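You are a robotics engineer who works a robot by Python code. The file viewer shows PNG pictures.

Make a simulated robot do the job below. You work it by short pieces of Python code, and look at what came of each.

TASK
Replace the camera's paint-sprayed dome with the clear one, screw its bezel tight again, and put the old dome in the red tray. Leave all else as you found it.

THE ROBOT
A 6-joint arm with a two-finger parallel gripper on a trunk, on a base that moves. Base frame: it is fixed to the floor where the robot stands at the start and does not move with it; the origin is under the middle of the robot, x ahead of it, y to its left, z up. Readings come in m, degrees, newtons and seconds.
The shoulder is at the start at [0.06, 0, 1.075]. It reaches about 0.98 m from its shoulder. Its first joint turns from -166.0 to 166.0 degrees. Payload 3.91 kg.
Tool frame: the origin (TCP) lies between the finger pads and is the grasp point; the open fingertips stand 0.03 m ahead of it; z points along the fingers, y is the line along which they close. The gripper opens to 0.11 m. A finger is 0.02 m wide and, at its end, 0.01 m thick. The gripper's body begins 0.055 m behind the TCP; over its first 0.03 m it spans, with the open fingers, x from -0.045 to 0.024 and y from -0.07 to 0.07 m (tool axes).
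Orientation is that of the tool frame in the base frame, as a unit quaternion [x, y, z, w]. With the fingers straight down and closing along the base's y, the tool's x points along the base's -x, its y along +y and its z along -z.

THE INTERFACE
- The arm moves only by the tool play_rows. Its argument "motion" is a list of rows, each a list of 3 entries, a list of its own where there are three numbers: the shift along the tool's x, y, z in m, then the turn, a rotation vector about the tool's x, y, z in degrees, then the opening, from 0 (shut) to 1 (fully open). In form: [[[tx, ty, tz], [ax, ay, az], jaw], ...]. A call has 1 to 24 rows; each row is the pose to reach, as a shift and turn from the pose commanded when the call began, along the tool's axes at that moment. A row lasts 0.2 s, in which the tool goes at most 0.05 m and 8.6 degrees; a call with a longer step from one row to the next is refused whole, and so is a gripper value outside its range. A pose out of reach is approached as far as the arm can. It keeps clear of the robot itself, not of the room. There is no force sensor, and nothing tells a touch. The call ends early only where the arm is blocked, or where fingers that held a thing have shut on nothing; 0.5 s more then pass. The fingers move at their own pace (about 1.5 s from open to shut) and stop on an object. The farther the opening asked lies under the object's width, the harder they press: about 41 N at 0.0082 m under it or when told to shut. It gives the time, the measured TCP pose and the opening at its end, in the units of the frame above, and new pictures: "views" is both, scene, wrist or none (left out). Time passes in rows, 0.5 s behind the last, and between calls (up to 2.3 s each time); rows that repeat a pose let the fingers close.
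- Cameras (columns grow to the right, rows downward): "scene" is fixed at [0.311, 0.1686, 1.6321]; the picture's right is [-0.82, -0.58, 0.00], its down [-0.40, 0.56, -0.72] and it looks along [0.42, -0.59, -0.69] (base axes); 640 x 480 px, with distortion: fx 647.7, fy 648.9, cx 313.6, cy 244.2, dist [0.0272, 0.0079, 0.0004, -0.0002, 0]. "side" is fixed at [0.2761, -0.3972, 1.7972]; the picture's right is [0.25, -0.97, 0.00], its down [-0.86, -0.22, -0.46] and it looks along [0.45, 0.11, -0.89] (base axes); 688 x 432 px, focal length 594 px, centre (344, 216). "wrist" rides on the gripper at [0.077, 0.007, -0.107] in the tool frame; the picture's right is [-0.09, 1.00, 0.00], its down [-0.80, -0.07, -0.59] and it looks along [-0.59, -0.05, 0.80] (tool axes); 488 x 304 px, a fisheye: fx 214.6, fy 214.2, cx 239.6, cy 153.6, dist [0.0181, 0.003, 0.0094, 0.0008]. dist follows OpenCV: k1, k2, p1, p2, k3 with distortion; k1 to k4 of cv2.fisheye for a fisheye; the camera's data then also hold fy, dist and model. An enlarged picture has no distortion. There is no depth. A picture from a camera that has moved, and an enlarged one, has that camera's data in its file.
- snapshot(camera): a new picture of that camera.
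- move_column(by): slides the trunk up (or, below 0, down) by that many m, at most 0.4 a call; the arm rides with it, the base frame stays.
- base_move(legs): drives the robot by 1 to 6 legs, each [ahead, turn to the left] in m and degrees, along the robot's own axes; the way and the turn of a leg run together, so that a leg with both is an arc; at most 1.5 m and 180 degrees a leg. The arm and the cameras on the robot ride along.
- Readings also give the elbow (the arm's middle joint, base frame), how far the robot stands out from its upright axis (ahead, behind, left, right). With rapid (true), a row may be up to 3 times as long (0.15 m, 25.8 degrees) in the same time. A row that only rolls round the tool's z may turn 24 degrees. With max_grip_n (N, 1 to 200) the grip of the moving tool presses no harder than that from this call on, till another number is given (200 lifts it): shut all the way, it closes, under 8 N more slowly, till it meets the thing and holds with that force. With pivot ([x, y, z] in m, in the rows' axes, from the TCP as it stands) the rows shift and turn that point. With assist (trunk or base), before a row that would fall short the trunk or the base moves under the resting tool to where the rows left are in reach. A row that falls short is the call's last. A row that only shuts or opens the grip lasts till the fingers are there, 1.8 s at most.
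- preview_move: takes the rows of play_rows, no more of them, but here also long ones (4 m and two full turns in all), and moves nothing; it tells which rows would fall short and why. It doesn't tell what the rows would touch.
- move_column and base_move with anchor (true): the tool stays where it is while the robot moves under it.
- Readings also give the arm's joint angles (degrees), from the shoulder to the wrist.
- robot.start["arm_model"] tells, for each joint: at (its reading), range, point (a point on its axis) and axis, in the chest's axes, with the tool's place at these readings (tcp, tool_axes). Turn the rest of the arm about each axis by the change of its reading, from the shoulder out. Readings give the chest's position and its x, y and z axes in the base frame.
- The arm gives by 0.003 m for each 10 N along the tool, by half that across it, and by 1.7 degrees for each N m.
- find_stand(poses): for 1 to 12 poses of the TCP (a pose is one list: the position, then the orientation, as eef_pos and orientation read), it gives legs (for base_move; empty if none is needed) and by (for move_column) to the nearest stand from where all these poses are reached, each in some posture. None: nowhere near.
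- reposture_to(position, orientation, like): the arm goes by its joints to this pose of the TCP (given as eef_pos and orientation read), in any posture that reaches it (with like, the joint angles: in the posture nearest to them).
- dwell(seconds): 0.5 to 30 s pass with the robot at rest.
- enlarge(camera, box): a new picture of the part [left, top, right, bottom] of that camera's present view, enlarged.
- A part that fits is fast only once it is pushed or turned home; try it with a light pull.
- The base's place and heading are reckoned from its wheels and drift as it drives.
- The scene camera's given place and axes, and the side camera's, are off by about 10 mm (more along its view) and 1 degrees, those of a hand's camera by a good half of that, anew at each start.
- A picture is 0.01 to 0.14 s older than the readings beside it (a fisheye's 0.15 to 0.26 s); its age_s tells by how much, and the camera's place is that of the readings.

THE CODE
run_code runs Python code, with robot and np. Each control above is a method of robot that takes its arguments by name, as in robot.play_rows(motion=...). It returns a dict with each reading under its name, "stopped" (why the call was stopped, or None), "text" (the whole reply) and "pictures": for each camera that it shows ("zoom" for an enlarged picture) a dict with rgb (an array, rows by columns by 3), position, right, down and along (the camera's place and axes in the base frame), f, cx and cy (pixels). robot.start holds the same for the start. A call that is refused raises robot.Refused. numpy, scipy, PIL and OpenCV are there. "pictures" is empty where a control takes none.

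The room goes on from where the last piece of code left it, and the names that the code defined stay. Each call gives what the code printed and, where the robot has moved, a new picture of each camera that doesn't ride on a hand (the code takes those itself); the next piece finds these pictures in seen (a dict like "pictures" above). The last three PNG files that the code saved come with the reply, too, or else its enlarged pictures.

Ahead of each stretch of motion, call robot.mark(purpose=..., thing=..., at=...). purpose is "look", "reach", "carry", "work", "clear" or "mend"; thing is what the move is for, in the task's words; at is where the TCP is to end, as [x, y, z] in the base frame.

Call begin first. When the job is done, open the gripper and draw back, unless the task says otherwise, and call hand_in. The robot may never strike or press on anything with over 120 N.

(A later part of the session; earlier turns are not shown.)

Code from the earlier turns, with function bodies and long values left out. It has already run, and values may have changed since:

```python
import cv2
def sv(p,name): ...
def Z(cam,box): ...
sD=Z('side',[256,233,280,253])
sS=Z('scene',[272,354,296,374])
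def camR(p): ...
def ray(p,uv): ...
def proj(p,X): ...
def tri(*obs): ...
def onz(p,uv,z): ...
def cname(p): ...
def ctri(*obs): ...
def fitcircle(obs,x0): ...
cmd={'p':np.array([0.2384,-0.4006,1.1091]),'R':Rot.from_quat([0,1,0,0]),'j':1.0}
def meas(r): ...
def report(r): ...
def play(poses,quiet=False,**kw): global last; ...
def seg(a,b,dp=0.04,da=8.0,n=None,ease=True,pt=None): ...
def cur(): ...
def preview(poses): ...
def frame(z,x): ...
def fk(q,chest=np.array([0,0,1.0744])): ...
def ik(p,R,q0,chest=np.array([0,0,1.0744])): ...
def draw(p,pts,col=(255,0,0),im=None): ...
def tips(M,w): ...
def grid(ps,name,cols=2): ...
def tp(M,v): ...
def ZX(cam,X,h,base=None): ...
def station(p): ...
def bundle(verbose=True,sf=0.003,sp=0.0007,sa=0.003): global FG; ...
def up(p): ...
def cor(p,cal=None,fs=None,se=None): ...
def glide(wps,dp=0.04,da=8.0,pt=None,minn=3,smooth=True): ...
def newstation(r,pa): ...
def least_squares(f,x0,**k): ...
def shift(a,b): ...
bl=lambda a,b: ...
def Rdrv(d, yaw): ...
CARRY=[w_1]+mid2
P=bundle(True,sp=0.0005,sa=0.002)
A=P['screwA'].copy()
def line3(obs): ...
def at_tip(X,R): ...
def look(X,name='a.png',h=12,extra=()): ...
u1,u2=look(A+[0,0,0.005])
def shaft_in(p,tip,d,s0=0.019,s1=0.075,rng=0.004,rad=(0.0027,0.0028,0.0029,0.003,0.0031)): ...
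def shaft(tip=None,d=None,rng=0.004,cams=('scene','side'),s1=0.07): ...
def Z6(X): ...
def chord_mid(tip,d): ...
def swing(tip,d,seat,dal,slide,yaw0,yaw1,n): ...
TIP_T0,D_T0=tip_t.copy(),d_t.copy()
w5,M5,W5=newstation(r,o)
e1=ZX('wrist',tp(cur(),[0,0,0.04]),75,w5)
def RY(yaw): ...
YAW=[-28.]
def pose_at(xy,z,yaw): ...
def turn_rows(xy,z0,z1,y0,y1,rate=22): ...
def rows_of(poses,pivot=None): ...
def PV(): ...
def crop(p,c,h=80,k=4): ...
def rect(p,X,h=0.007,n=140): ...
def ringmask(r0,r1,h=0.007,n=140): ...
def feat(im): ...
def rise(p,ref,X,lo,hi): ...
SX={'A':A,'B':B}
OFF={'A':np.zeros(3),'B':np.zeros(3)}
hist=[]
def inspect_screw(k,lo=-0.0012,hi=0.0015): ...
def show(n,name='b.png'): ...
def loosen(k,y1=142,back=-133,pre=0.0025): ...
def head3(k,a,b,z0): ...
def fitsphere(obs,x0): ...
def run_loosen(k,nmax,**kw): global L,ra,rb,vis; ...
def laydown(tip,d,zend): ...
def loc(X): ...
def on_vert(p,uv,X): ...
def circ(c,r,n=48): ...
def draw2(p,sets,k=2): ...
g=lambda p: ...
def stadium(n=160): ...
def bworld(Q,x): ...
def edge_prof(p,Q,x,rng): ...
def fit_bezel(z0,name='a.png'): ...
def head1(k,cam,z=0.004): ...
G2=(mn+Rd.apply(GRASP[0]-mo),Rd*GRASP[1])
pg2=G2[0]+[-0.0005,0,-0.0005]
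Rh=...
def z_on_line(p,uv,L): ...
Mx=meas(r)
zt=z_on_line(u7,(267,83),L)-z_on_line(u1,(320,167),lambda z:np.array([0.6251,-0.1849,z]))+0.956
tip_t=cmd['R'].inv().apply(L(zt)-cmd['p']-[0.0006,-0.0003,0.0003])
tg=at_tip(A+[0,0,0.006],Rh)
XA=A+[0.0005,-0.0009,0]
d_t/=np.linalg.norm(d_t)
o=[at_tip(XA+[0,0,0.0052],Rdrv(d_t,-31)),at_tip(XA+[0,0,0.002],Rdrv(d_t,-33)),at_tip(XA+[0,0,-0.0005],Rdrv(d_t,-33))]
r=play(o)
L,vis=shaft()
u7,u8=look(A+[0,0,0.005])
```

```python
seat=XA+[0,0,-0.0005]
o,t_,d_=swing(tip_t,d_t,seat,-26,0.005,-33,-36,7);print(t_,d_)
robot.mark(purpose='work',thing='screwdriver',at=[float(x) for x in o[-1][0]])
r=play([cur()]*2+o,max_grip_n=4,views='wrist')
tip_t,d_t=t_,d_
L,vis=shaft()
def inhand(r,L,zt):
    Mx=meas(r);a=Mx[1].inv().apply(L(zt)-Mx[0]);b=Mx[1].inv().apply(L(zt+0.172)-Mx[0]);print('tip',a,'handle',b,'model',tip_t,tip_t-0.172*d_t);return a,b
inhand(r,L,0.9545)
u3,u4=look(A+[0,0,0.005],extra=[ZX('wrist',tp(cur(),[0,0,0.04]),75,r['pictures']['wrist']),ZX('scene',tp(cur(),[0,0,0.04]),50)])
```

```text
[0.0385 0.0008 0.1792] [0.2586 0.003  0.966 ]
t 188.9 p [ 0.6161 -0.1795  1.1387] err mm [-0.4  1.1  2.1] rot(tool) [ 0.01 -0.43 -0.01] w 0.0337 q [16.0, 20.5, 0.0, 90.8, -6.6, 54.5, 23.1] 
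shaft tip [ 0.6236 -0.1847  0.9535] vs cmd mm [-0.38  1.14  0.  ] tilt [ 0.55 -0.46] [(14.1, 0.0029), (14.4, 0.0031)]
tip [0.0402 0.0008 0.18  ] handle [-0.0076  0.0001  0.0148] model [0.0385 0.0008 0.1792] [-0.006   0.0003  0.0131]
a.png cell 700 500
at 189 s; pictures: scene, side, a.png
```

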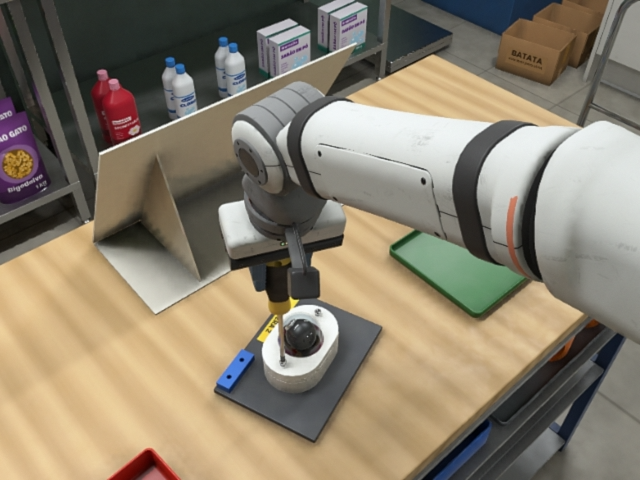

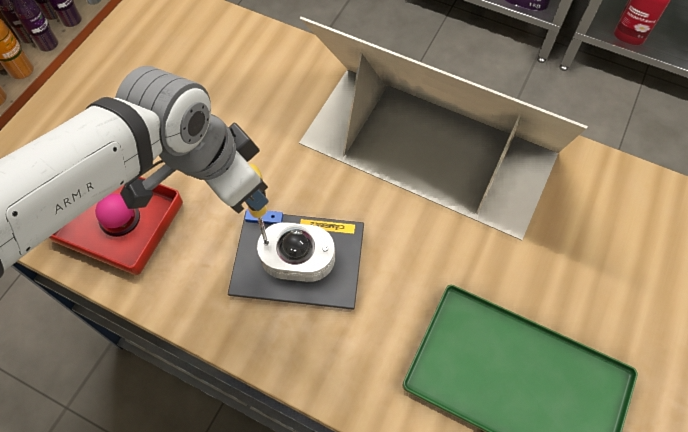

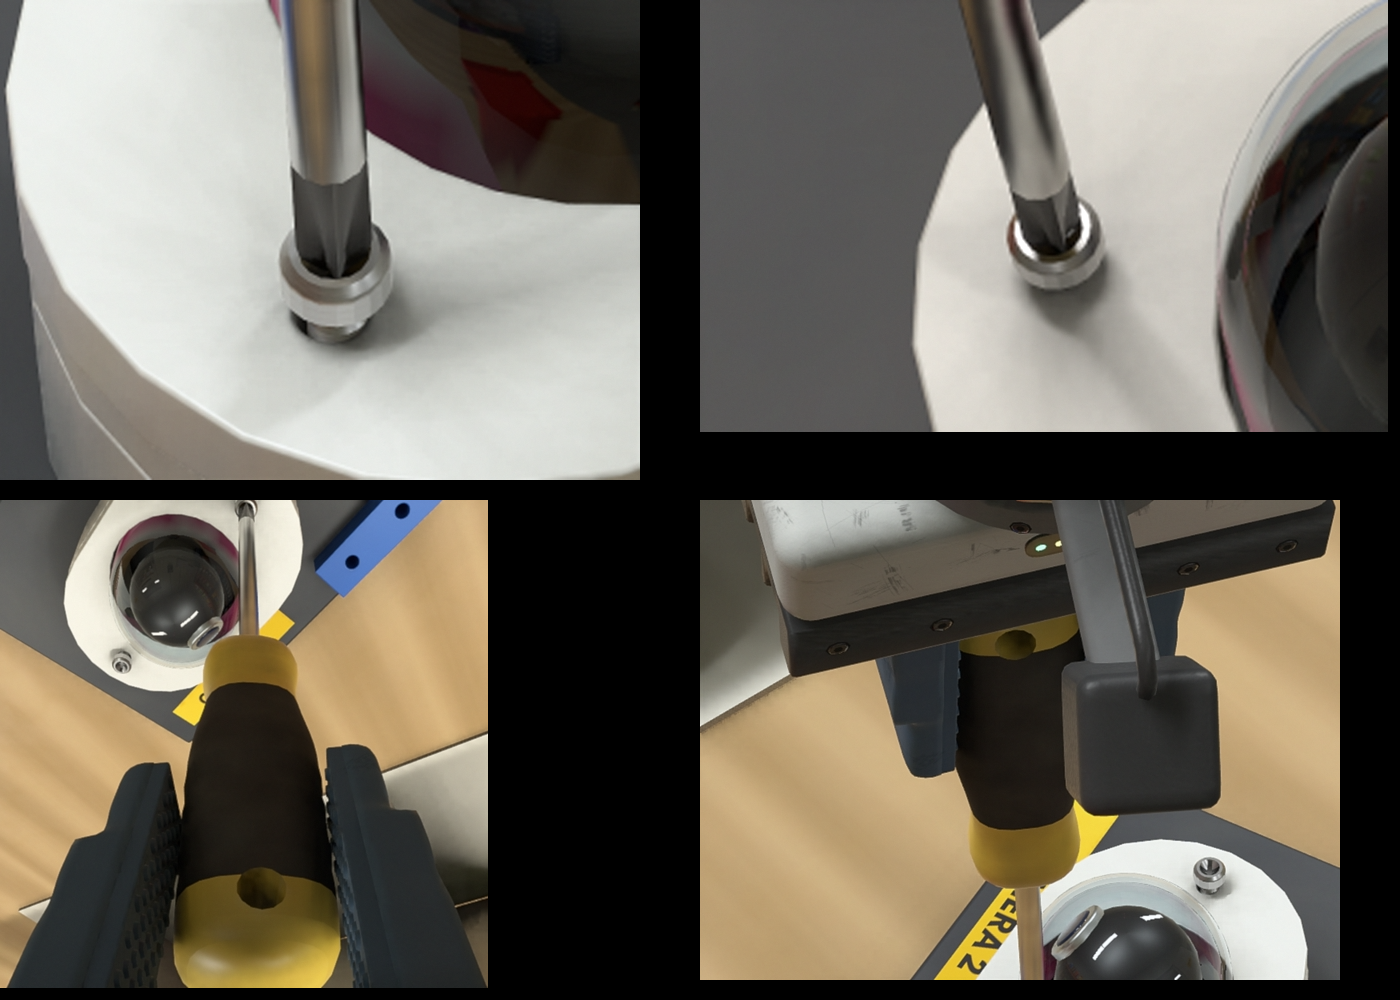

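```python
wz=ZX('wrist',tp(cur(),[0,0,0.04]),75,r['pictures']['wrist']);Mx=meas(r)
def handle_from_hole(p,uv,M,tipw):
    o_,e=ray(cor(p,se={}),uv);t=np.linspace(0.05,0.2,3001);X=o_+t[:,None]*e
    Xh=X[np.argmin(np.abs(np.linalg.norm(X-tipw,axis=1)-np.linalg.norm(P['hhole']-P['tip'])))]
    h=M[1].inv().apply(Xh-M[0]);tt=M[1].inv().apply(tipw-M[0]);a=np.arctan2((tt-h)[0],(tt-h)[2])+np.arcsin(0.016/0.1915)
    d=np.array([np.sin(a),0,np.cos(a)]);print('hole',h,'tip',tt,'alpha',round(np.degrees(a),2),'handle',tt-0.172*d);return tt,d
handle_from_hole(e1,(262,325),M5,np.r_[A[:2],0.9508])
tt,dd=handle_from_hole(wz,(261,388),Mx,np.r_[A[:2],0.9543])
print(swing(tt,dd,seat,-np.degrees(np.arctan2(dd[0],dd[2])),0.001,-36,-36,6)[1:])
```

```text
hole [ 0.0133  0.0035 -0.0046] tip [-0.0044 -0.0021  0.1861] alpha -0.51 handle [-0.0028 -0.0021  0.0141]
hole [-0.0001  0.0021 -0.0071] tip [0.0402 0.0006 0.1802] alpha 16.93 handle [-0.0099  0.0006  0.0157]
(array([-0.0091,  0.0006,  0.1864]), array([-0.,  0.,  1.]))
at 189 s; pictures: 402_zoom.png
```

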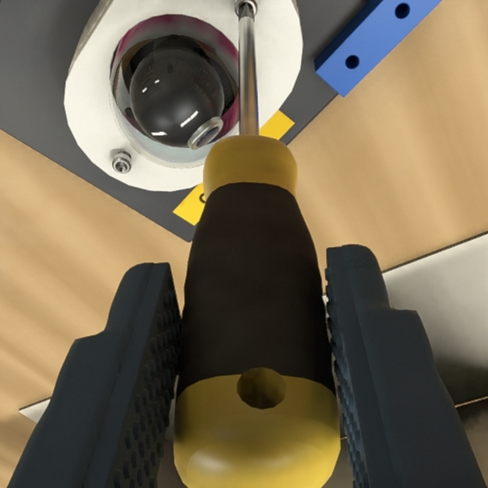

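```python
tip_t=cmd['R'].inv().apply(seat-cmd['p']);d_t=np.array([np.sin(np.radians(15.8)),0.002,np.cos(np.radians(15.8))])
o,t_,d_=swing(tip_t,d_t,seat,-15.8,0.0012,-36,-36,5);print(t_,d_)
robot.mark(purpose='work',thing='screwdriver',at=[float(x) for x in o[-1][0]])
r=play(o,views='wrist')
tip_t,d_t=t_,d_
L,vis=shaft();inhand(r,L,0.9545)
wz=ZX('wrist',tp(cur(),[0,0,0.04]),75,r['pictures']['wrist']);Mx=meas(r)
u3,u4=look(A+[0,0,0.005],extra=[wz,ZX('side',tp(cur(),[0,0,0.04]),26)])
```

```text
[-0.0082  0.0008  0.1845] [-0.     0.002  1.   ]
t 190.4 p [ 0.6163 -0.1813  1.141 ] err mm [-0.8  0.1  3. ] rot(tool) [ 0.07 -0.18  0.  ] w 0.0335 q [17.9, 27.6, 0.0, 78.6, -0.2, 73.6, 18.2] 
shaft tip [ 0.6238 -0.1848  0.9535] vs cmd mm [-0.24  1.01  0.  ] tilt [-0.63  0.39] [(12.9, 0.0029), (14.1, 0.0031)]
tip [-0.0075  0.0021  0.1865] handle [-0.0058  0.0014  0.0145] model [-0.0082  0.0008  0.1845] [-0.0082  0.0004  0.0125]
a.png cell 700 500
at 190 s; pictures: scene, side, a.png
```

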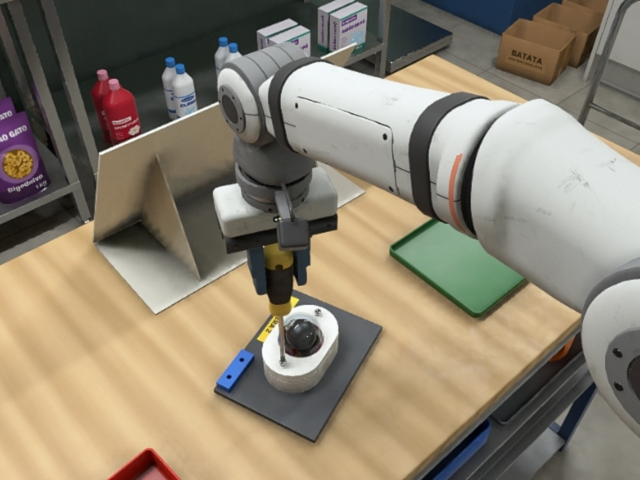

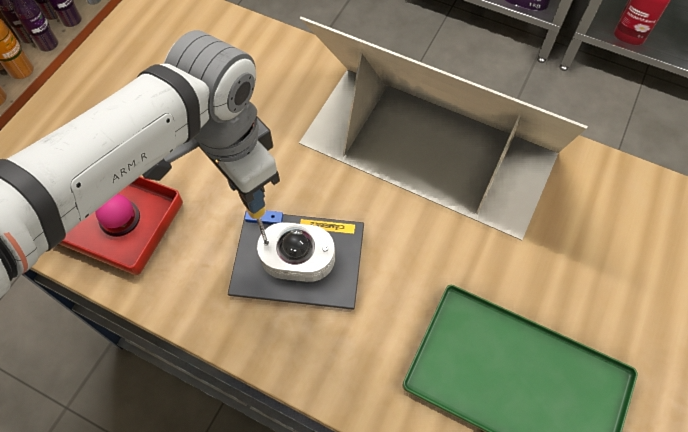

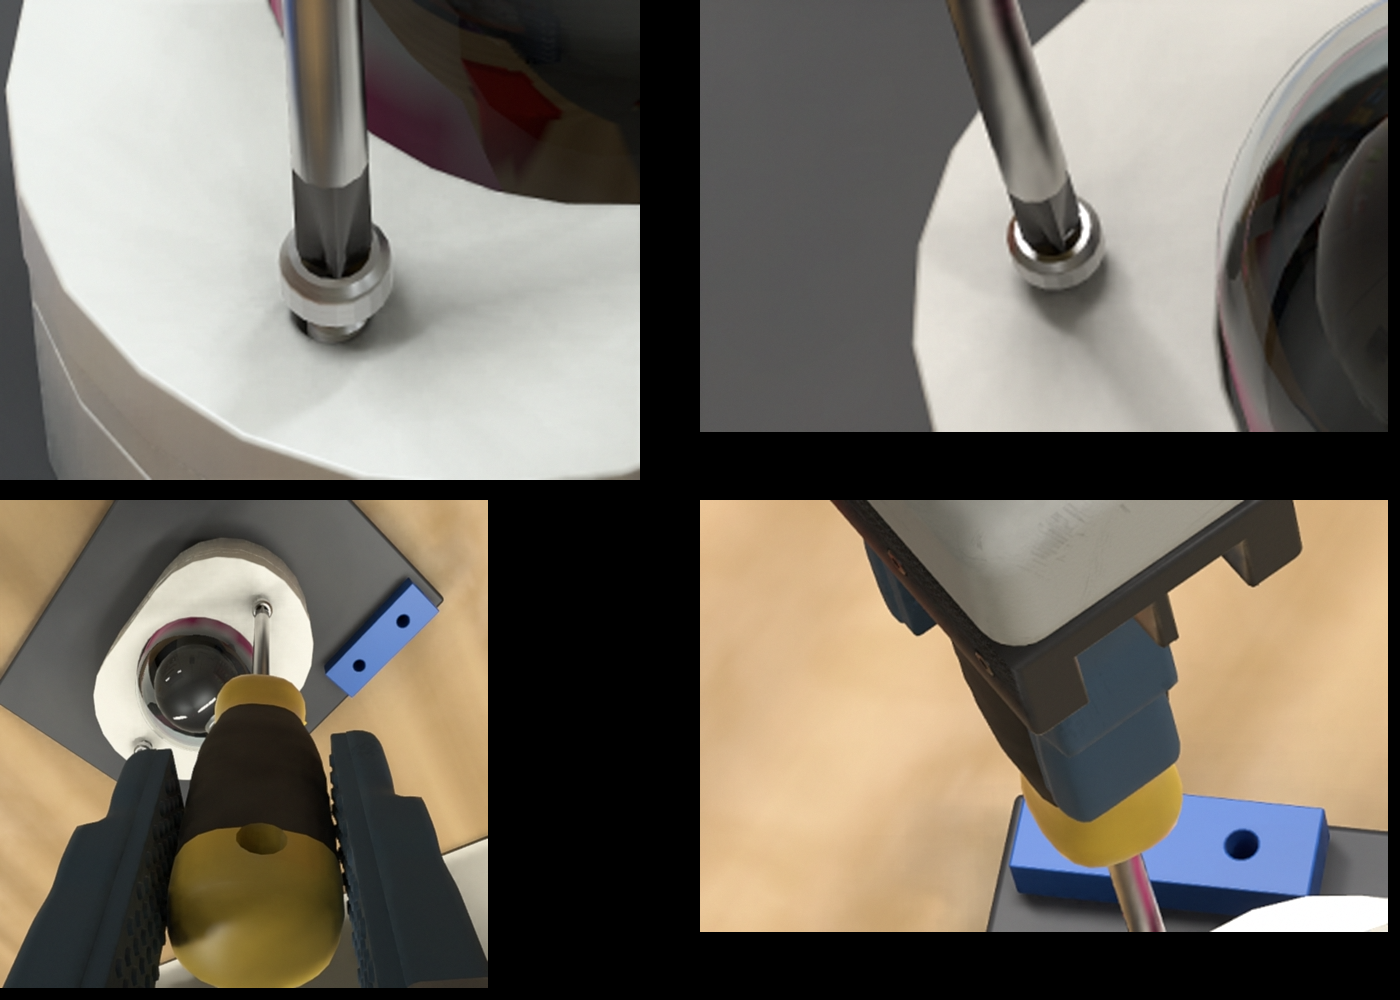

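```python
handle_from_hole(wz,(261,339),Mx,np.r_[A[:2],0.9543])
tip_t=np.array([-0.0078,0.0012,0.1866]);d_t=np.array([0,0,1.]);YAW[0]=-36.;SEAT=0.9502
OFF['A']=np.array([0.0,0.0,0]);TURN={'A':0,'B':0};H={'A':0.004,'B':0.004}
def tighten(k,y1=-180,back=95,pre=0.003,seated=False,**kw):
    X=SX[k]+OFF[k];z=SEAT+H[k];y0=YAW[0]
    robot.mark(purpose='work',thing='bezel screw',at=[float(x) for x in pose_at(X,z,y1)[0]])
    first=[pose_at(X,z-pre,y0),pose_at(X,z-pre,y0-2)] if seated else [pose_at(X,z+0.002,y0),pose_at(X,z-pre,y0-2)]
    r=play(first+turn_rows(X,z-pre,z-pre,y0-2,y1,23.5),pivot=PV(),**kw);TURN[k]+=y0-y1-5;YAW[0]=y1
    if back is None: return r
    return turn_back(k,back)
def turn_back(k,back):
    X=SX[k]+OFF[k];z=SEAT+H[k];y1=YAW[0];zz=z+0.007
    r=play([pose_at(X,z+0.003,y1+1),pose_at(X,zz,y1+3)]+turn_rows(X,zz,zz,y1+3,back,23.5),pivot=PV());YAW[0]=back
    return r
r=tighten('A',seated=True,max_grip_n=200)
ra,rb=inspect_screw('A');L,vis=shaft();print((L(0.96)-A)*1000);show(1);grid(vis,'a.png')
```

```text
hole [ 0.009   0.0044 -0.0042] tip [-0.0074  0.0019  0.1867] alpha -0.1 handle [-0.0071  0.0019  0.0147]
Traceback (most recent call last):
  File "code75", line 15, in <module>
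    r=tighten('A',seated=True,max_grip_n=200)
  File "code75", line 8, in tighten
    r=play(first+turn_rows(X,z-pre,z-pre,y0-2,y1,23.5),pivot=PV(),**kw);TURN[k]+=y0-y1-5;YAW[0]=y1
  File "code7", line 22, in play
    r=robot.play_rows(motion=rows_of(ch,kw.get('pivot')),**a); last=r
Refused: row 4 steps farther than a row can; nothing moved
at 190 s; pictures: scene, side
```

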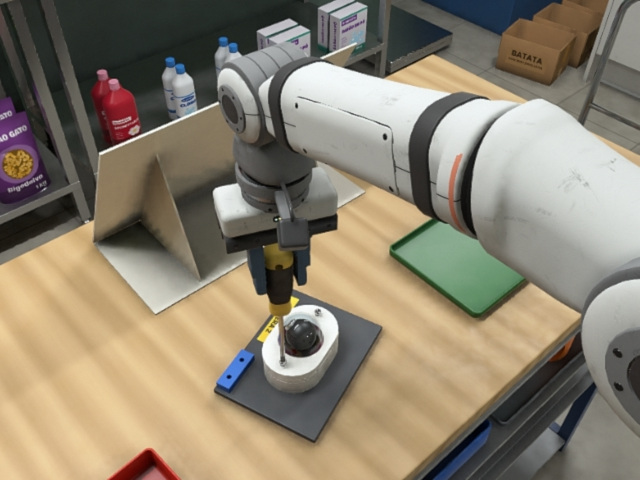

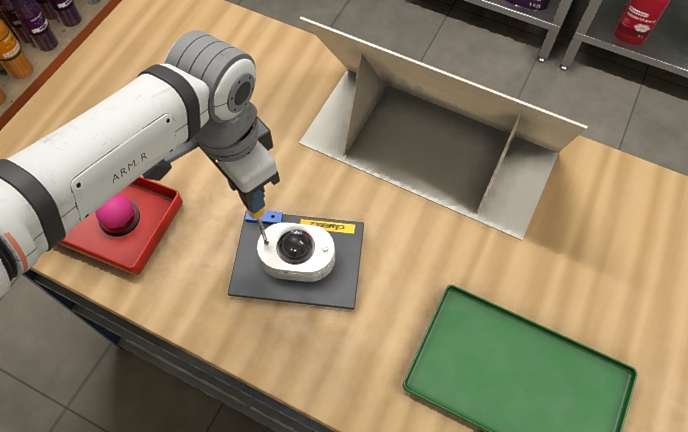

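```python
RATE=[14.2]
def tighten(k,y1=-180,back=95,pre=0.003,seated=False,**kw):
    X=SX[k]+OFF[k];z=SEAT+H[k];y0=YAW[0]
    robot.mark(purpose='work',thing='bezel screw',at=[float(x) for x in pose_at(X,z,y1)[0]])
    first=[pose_at(X,z-pre,y0),pose_at(X,z-pre,y0-2)] if seated else [pose_at(X,z+0.002,y0),pose_at(X,z-pre,y0-2)]
    r=play(first+turn_rows(X,z-pre,z-pre,y0-2,y1,RATE[0]),pivot=PV(),**kw);TURN[k]+=y0-y1-5;YAW[0]=y1
    if back is None: return r
    return turn_back(k,back)
def turn_back(k,back):
    X=SX[k]+OFF[k];z=SEAT+H[k];y1=YAW[0];zz=z+0.007
    r=play([pose_at(X,z+0.003,y1+1),pose_at(X,zz,y1+3)]+turn_rows(X,zz,zz,y1+3,back,RATE[0]),pivot=PV());YAW[0]=back
    return r
r=tighten('A',seated=True,max_grip_n=200)
ra,rb=inspect_screw('A');L,vis=shaft();print((L(0.96)-A)*1000);show(1);grid(vis,'a.png')
```

```text
t 193.6 p [ 0.6322 -0.1802  1.139 ] err mm [0.9 3.5 1.2] rot(tool) [-1.03 -0.11  0.  ] w 0.0325 q [17.3, 29.9, 0.0, 75.0, -1.0, 75.1, 163.0] 
t 198.7 p [ 0.6257 -0.1936  1.1462] err mm [ 0.3 -1.  -1.6] rot(tool) [-0.25  0.07  0.06] w 0.0325 q [18.7, 29.6, 0.0, 74.2, -0.2, 76.4, -113.6] 
A turned 139.0 rise mm 3.7 0.85 3.65 0.84
shaft tip [ 0.6256 -0.1853  0.9612] vs cmd mm [ 2.13 -0.37  0.  ] tilt [ 0.1  -0.46] [(16.9, 0.0029), (15.5, 0.0031)]
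[ 2.1292 -0.3653  5.9709]
b.png cell 400 400
a.png cell 700 500
at 199 s; pictures: scene, side, b.png, a.png
```

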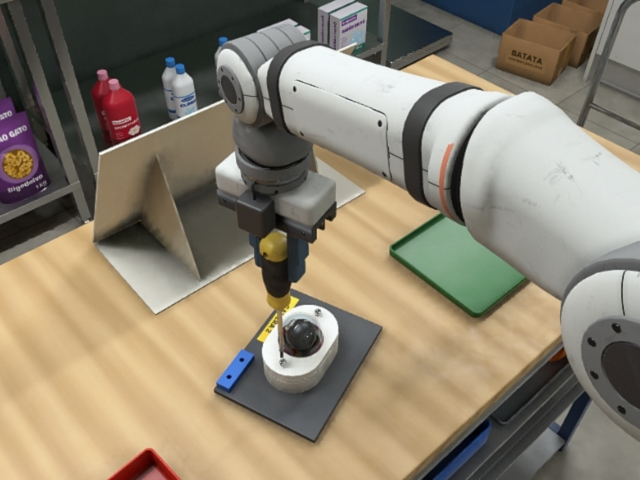

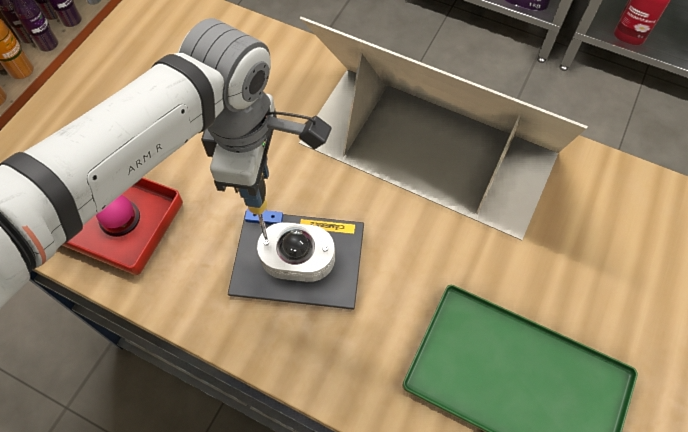

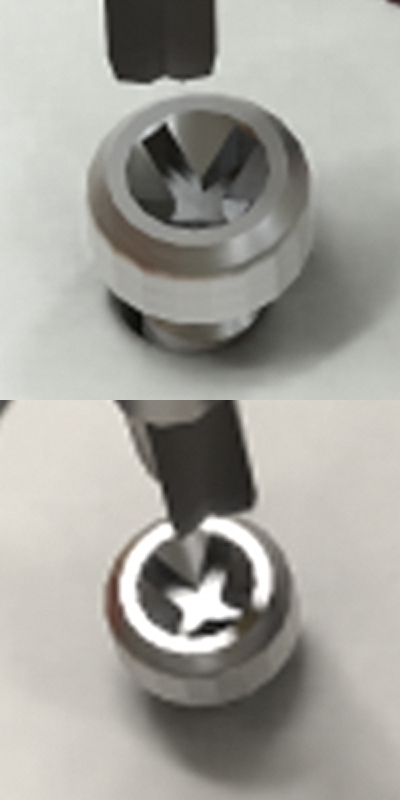

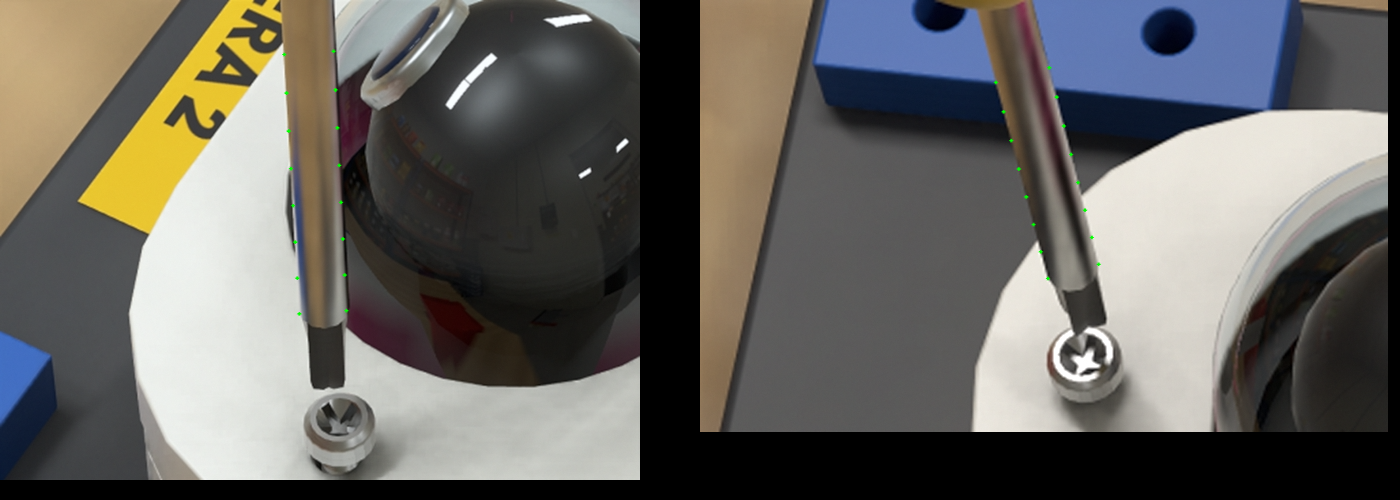

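```python
H['A']=0.0037;tip_t=np.array([-0.0077,-0.0002,0.1866]);OFF['A']=np.array([-0.0005,0.0002,0])
def run_tighten(k,nmax,**kw):
    global L,vis,ra,rb
    n=0
    for i in range(nmax):
        h0=H[k];tighten(k,**kw);n+=1;ra,rb=inspect_screw(k);L,vis=shaft()
        hm=(ra[0]+rb[0])/2
        if ra[1]<0.5 or abs(ra[0]-rb[0])>0.0003 or abs(hm-h0+0.0006)>0.00015: print('changed');break
        H[k]=hm;e=(L(0.958)-SX[k])*[1,1,0]
        if np.linalg.norm(e)>0.0017: print('off centre',e);break
        OFF[k]-=0.4*e
    show(min(n,3))
run_tighten('A',3)
```

```text
t 203.6 p [ 0.6297 -0.1851  1.1379] err mm [-1.  -0.2  0.4] rot(tool) [-0.23 -0.11  0.11] w 0.0325 q [17.9, 30.1, 0.0, 74.7, -0.1, 75.3, 162.2] 
t 208.6 p [ 0.6249 -0.192   1.1485] err mm [1.4 0.4 1. ] rot(tool) [-0.08  0.08 -0.11] w 0.0325 q [18.8, 29.4, 0.0, 74.5, -0.1, 76.3, -113.8] 
A turned 409.0 rise mm 3.0 0.78 3.0 0.84
shaft tip [ 0.6237 -0.1857  0.9609] vs cmd mm [ 0.68 -0.95  0.  ] tilt [ 0.37 -0.43] [(15.3, 0.0028), (15.1, 0.0031)]
t 213.6 p [ 0.6312 -0.1826  1.138 ] err mm [0.6 2.  1.2] rot(tool) [-0.34 -0.34  0.  ] w 0.0325 q [17.7, 30.2, 0.0, 74.6, -0.5, 75.4, 162.5] 
t 219.1 p [ 0.6242 -0.192   1.1473] err mm [0.8 0.1 0.5] rot(tool) [-0.01  0.32  0.06] w 0.0325 q [18.7, 29.0, 0.0, 75.2, -0.2, 75.8, -113.6] 
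A turned 679.0 rise mm 2.55 0.7 2.45 0.84
shaft tip [ 0.6229 -0.1843  0.9602] vs cmd mm [0.   0.13 0.  ] tilt [ 0.12 -0.32] [(16.2, 0.0029), (14.5, 0.0031)]
t 224.1 p [ 0.631  -0.1849  1.1374] err mm [ 0.1 -0.   1.1] rot(tool) [-0.11 -0.    0.11] w 0.0325 q [17.9, 30.0, 0.0, 75.1, -0.1, 75.0, 162.2] 
t 229.1 p [ 0.6262 -0.1928  1.147 ] err mm [ 2.6 -0.4  0.7] rot(tool) [-0.33  0.15 -0.27] w 0.0325 q [18.7, 29.5, 0.0, 74.4, -0.2, 76.3, -113.9] 
A turned 949.0 rise mm 1.9 0.9 1.9 0.88
shaft tip [ 0.6244 -0.1861  0.9597] vs cmd mm [ 1.24 -1.36  0.  ] tilt [ 0.3  -0.35] [(15.4, 0.0028), (15.8, 0.0031)]
b.png cell 400 400
at 229 s; pictures: scene, side, b.png
```

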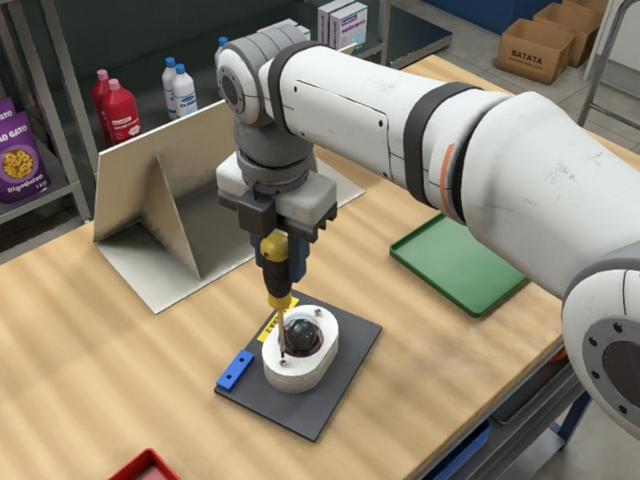

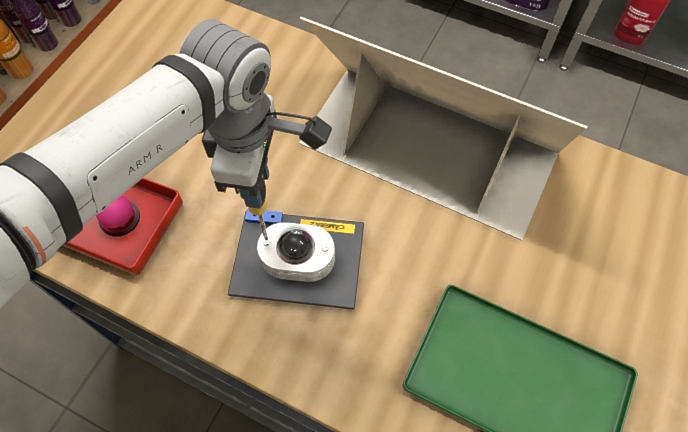

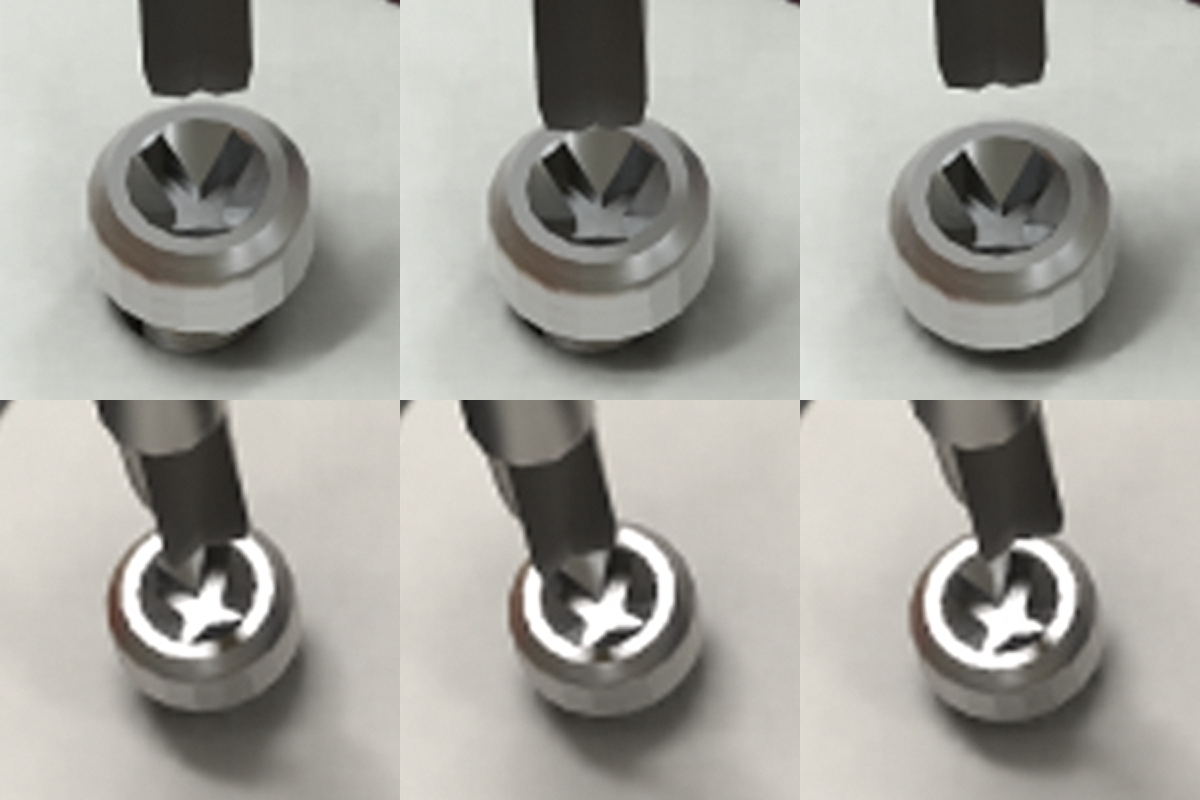

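```python
SEAT=0.9496
run_tighten('A',1)
if abs(H['A']-0.0013)<0.00015:
    run_tighten('A',1,back=5)
if abs(H['A']-0.0007)<0.00015 and np.linalg.norm((L(0.958)-A)[:2])<0.0017:
    tighten('A',back=5);ra,rb=inspect_screw('A');L,vis=shaft();H['A']=(ra[0]+rb[0])/2;print((L(0.956)-A)*1000)
show(3)
```

```text
t 234.1 p [ 0.6304 -0.1847  1.1368] err mm [-0.1 -0.2  1.7] rot(tool) [0.   0.   0.11] w 0.0325 q [18.0, 30.0, 0.0, 75.1, 0.0, 74.8, 162.2] 
t 239.1 p [ 0.6231 -0.1903  1.1464] err mm [-0.2  1.6  1.3] rot(tool) [-0.09  0.24 -0.03] w 0.0325 q [18.7, 29.0, 0.0, 75.4, -0.3, 75.5, -113.6] 
A turned 1219.0 rise mm 1.25 0.7 1.25 0.8
shaft tip [ 0.6229 -0.1843  0.9585] vs cmd mm [ 0.14 -0.08  0.  ] tilt [ 0.22 -0.26] [(16.6, 0.0029), (14.8, 0.0031)]
b.png cell 400 400
t 244.1 p [ 0.6316 -0.1857  1.1374] err mm [ 0.9 -1.   3. ] rot(tool) [ 0.23 -0.11  0.23] w 0.0325 q [18.0, 30.2, 0.0, 74.9, 0.1, 75.1, 162.1] 
t 247.9 p [ 0.6141 -0.1858  1.1447] err mm [-1.2 -0.8  0.3] rot(tool) [ 0.    0.   -0.04] w 0.0325 q [18.6, 27.5, 0.0, 78.0, 0.0, 74.6, -23.6] 
A turned 1489.0 rise mm 0.7 0.71 0.7 0.87
shaft tip [ 0.622  -0.1849  0.9578] vs cmd mm [-1.02 -0.43  0.  ] tilt [-0.63 -0.13] [(15.8, 0.003), (14.6, 0.0031)]
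b.png cell 400 400
t 251.8 p [ 0.6313 -0.1858  1.1358] err mm [-0.  -1.1  1.9] rot(tool) [ 0.    0.   -0.11] w 0.0325 q [18.0, 30.2, 0.0, 75.0, 0.0, 74.9, 162.0] 
t 255.6 p [ 0.6156 -0.1852  1.1437] err mm [-0.3 -0.2 -0.2] rot(tool) [0.   0.   0.07] w 0.0323 q [18.5, 27.6, 0.0, 77.9, 0.0, 74.5, -23.4] 
A turned 1669.0 rise mm 0.25 0.68 0.25 0.8
shaft tip [ 0.6229 -0.1843  0.9573] vs cmd mm [-0.72  0.23  0.  ] tilt [-0.53 -0.07] [(15.9, 0.0029), (14.5, 0.0031)]
[-0.5777  0.6691  1.9709]
b.png cell 400 400
at 256 s; pictures: scene, side, b.png
```

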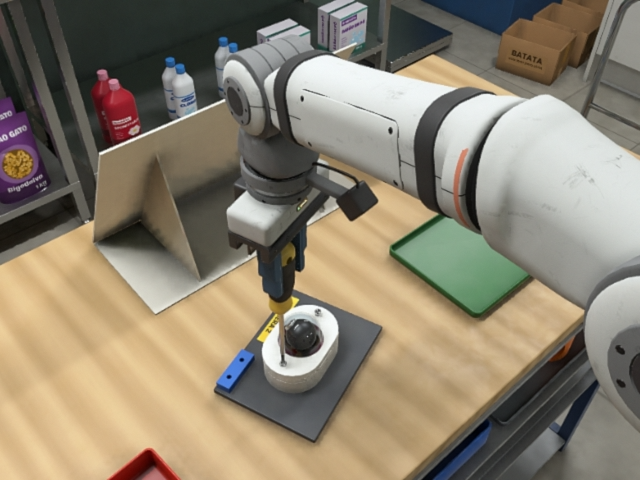

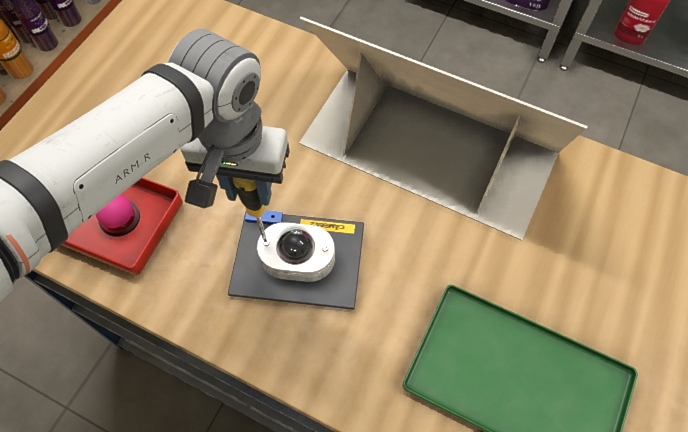

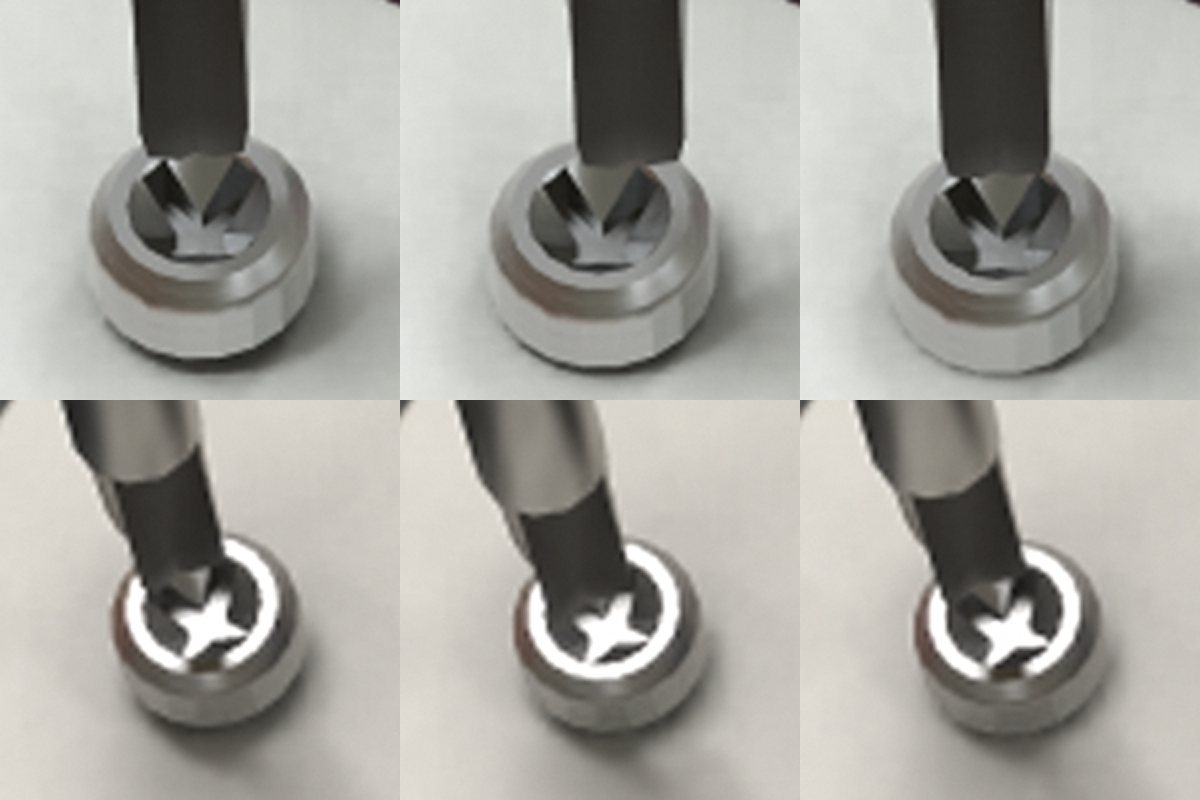

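```python
mon=[]
def monitor(k,r):
    p,R=meas(r);lag=np.degrees((cmd['R'].inv()*R).as_rotvec())[2];q=r['joint angles'];lag2=np.degrees((cmd['R'].inv()*fk(q)[1]).as_rotvec())[2]
    w=Z('wrist',[200,150,275,215]);a=ZX('scene',SX[k]+[0,0,0.005],12);b=ZX('side',SX[k]+[0,0,0.005],12)
    mon.append((k,YAW[0],w,a,b));print('  yaw',YAW[0],'lag',round(lag,2),round(lag2,2),'w',r['width'],'dz',round((p-cmd['p'])[2]*1000,1));return (lag+lag2)/2
def showmon(n):
    ms=mon[-n:];c=lambda p,k:cv2.resize(crop(p,tuple(int(v) for v in proj(cor(p),SX[k]+[0,0,0.003])),100,2),(300,300),interpolation=cv2.INTER_AREA)
    grid([cv2.resize(m[2]['rgb'],(300,300),interpolation=cv2.INTER_AREA) for m in ms]+[c(m[3],m[0]) for m in ms]+[c(m[4],m[0]) for m in ms],'b.png',len(ms))
def step(k,y1,pre=0.0045):
    X=SX[k]+OFF[k];z=SEAT+H[k]-pre;n=max(1,int(np.ceil(abs(y1-YAW[0])/8)))
    r=play([pose_at(X,z,y) for y in np.linspace(YAW[0],y1,n+1)[1:]],pivot=PV());TURN[k]+=YAW[0]-y1;YAW[0]=y1;return monitor(k,r)
OFF['A']+=[0.0003,-0.0004,0]
r=tighten('A',y1=-80,back=None,pre=0.0045);lag=monitor('A',r);w0_=r['width']
for y in (-105,-120,-132):
    if lag<-0.5 or abs(last['width']-w0_)>0.0008: break
    lag=step('A',y)
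showmon(4)
```

```text
t 258.2 p [ 0.6228 -0.177   1.1361] err mm [0.  0.3 4.2] rot(tool) [ 0.28 -0.38  0.02] w 0.0327 q [17.2, 28.6, 0.0, 77.7, -0.5, 73.8, 62.9] 
  yaw -80 lag 0.02 -0.05 w 0.0327 dz 4.2
t 259.4 p [ 0.6239 -0.1769  1.1361] err mm [-2.2  0.6  4.2] rot(tool) [-0.2 -0.3 -0.3] w 0.0327 q [17.3, 28.9, 0.0, 77.2, -0.3, 73.8, 87.5] 
  yaw -105 lag -0.3 -0.29 w 0.0327 dz 4.2
t 260.1 p [ 0.6279 -0.1783  1.1355] err mm [-0.   0.   3.5] rot(tool) [ 0.29 -0.5  -0.26] w 0.0325 q [17.2, 29.7, 0.0, 75.9, -0.5, 74.8, 102.6] 
  yaw -120 lag -0.26 -0.34 w 0.0325 dz 3.5
t 261.0 p [ 0.6287 -0.1791  1.1353] err mm [-0.5  0.2  3.3] rot(tool) [ 0.09 -0.21 -0.26] w 0.0325 q [17.4, 29.7, 0.0, 75.8, -0.3, 74.7, 114.4] 
  yaw -132 lag -0.26 -0.29 w 0.0325 dz 3.3
b.png cell 300 300
at 261 s; pictures: scene, side, b.png
```

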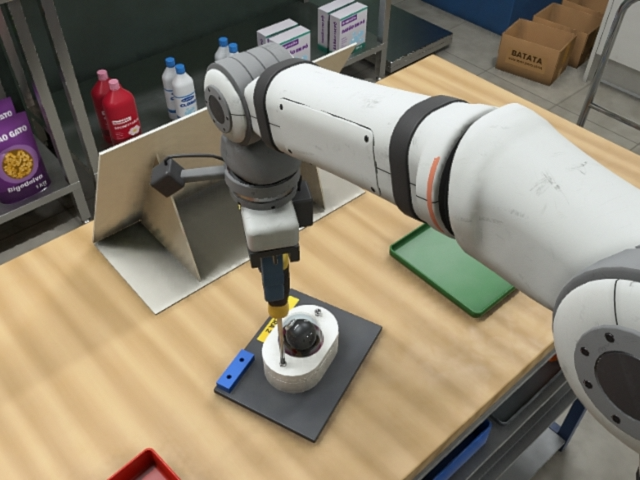

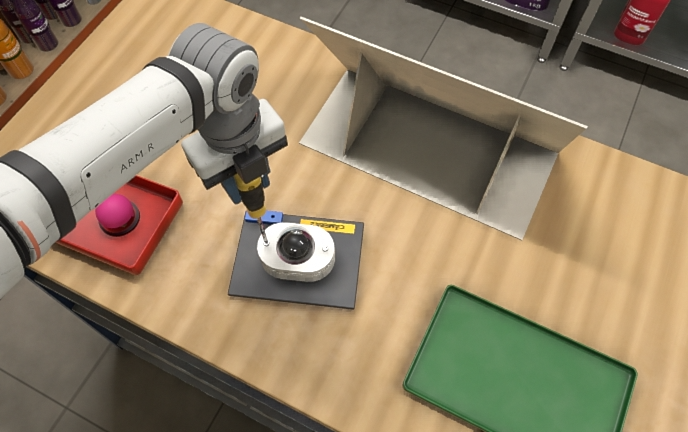

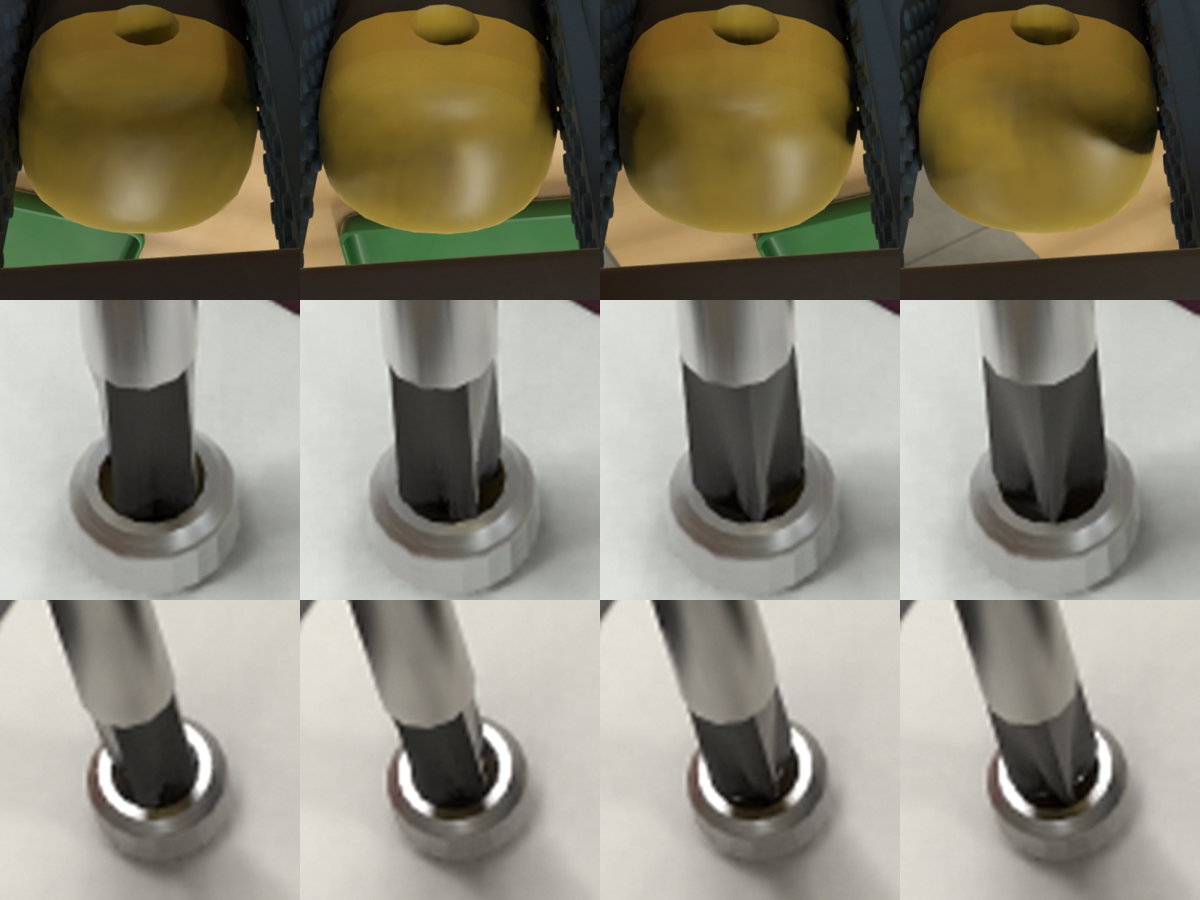

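```python
def big(p,k,h=66,f=3,dz=-0.0005):
    im=crop(p,tuple(int(v) for v in proj(cor(p),SX[k]+[0,0,dz])),h,f).astype(np.float32)
    return np.clip(im+1.2*(im-cv2.GaussianBlur(im,(0,0),9)),0,255).astype(np.uint8)
grid([big(m[3],'A',f=3.7) for m in mon[-4:]]+[big(hist[-1][2],'A',f=3.7),big(u1,'A',f=3.7)],'a.png',3)
grid([big(m[4],'A',h=56,f=4.4) for m in mon[-4:]]+[big(hist[-1][3],'A',h=56,f=4.4),ZX('wrist',A,7)],'b.png',3)
for m in mon[-4:]: print(rise(m[3],sS,A,-0.0006,0.0008),rise(m[4],sD,A,-0.0006,0.0008))
```

```text
a.png cell 500 500
b.png cell 500 500
(np.float64(5.000000000000035e-05), np.float32(0.64089876)) (np.float64(3.2526065174565133e-19), np.float32(0.70834476))
(np.float64(3.2526065174565133e-19), np.float32(0.59317696)) (np.float64(-4.99999999999997e-05), np.float32(0.68280095))
(np.float64(-4.99999999999997e-05), np.float32(0.55809003)) (np.float64(-0.00019999999999999977), np.float32(0.6469208))
(np.float64(-4.99999999999997e-05), np.float32(0.5810701)) (np.float64(-0.00019999999999999977), np.float32(0.63716304))
at 261 s; pictures: a.png, b.png
```

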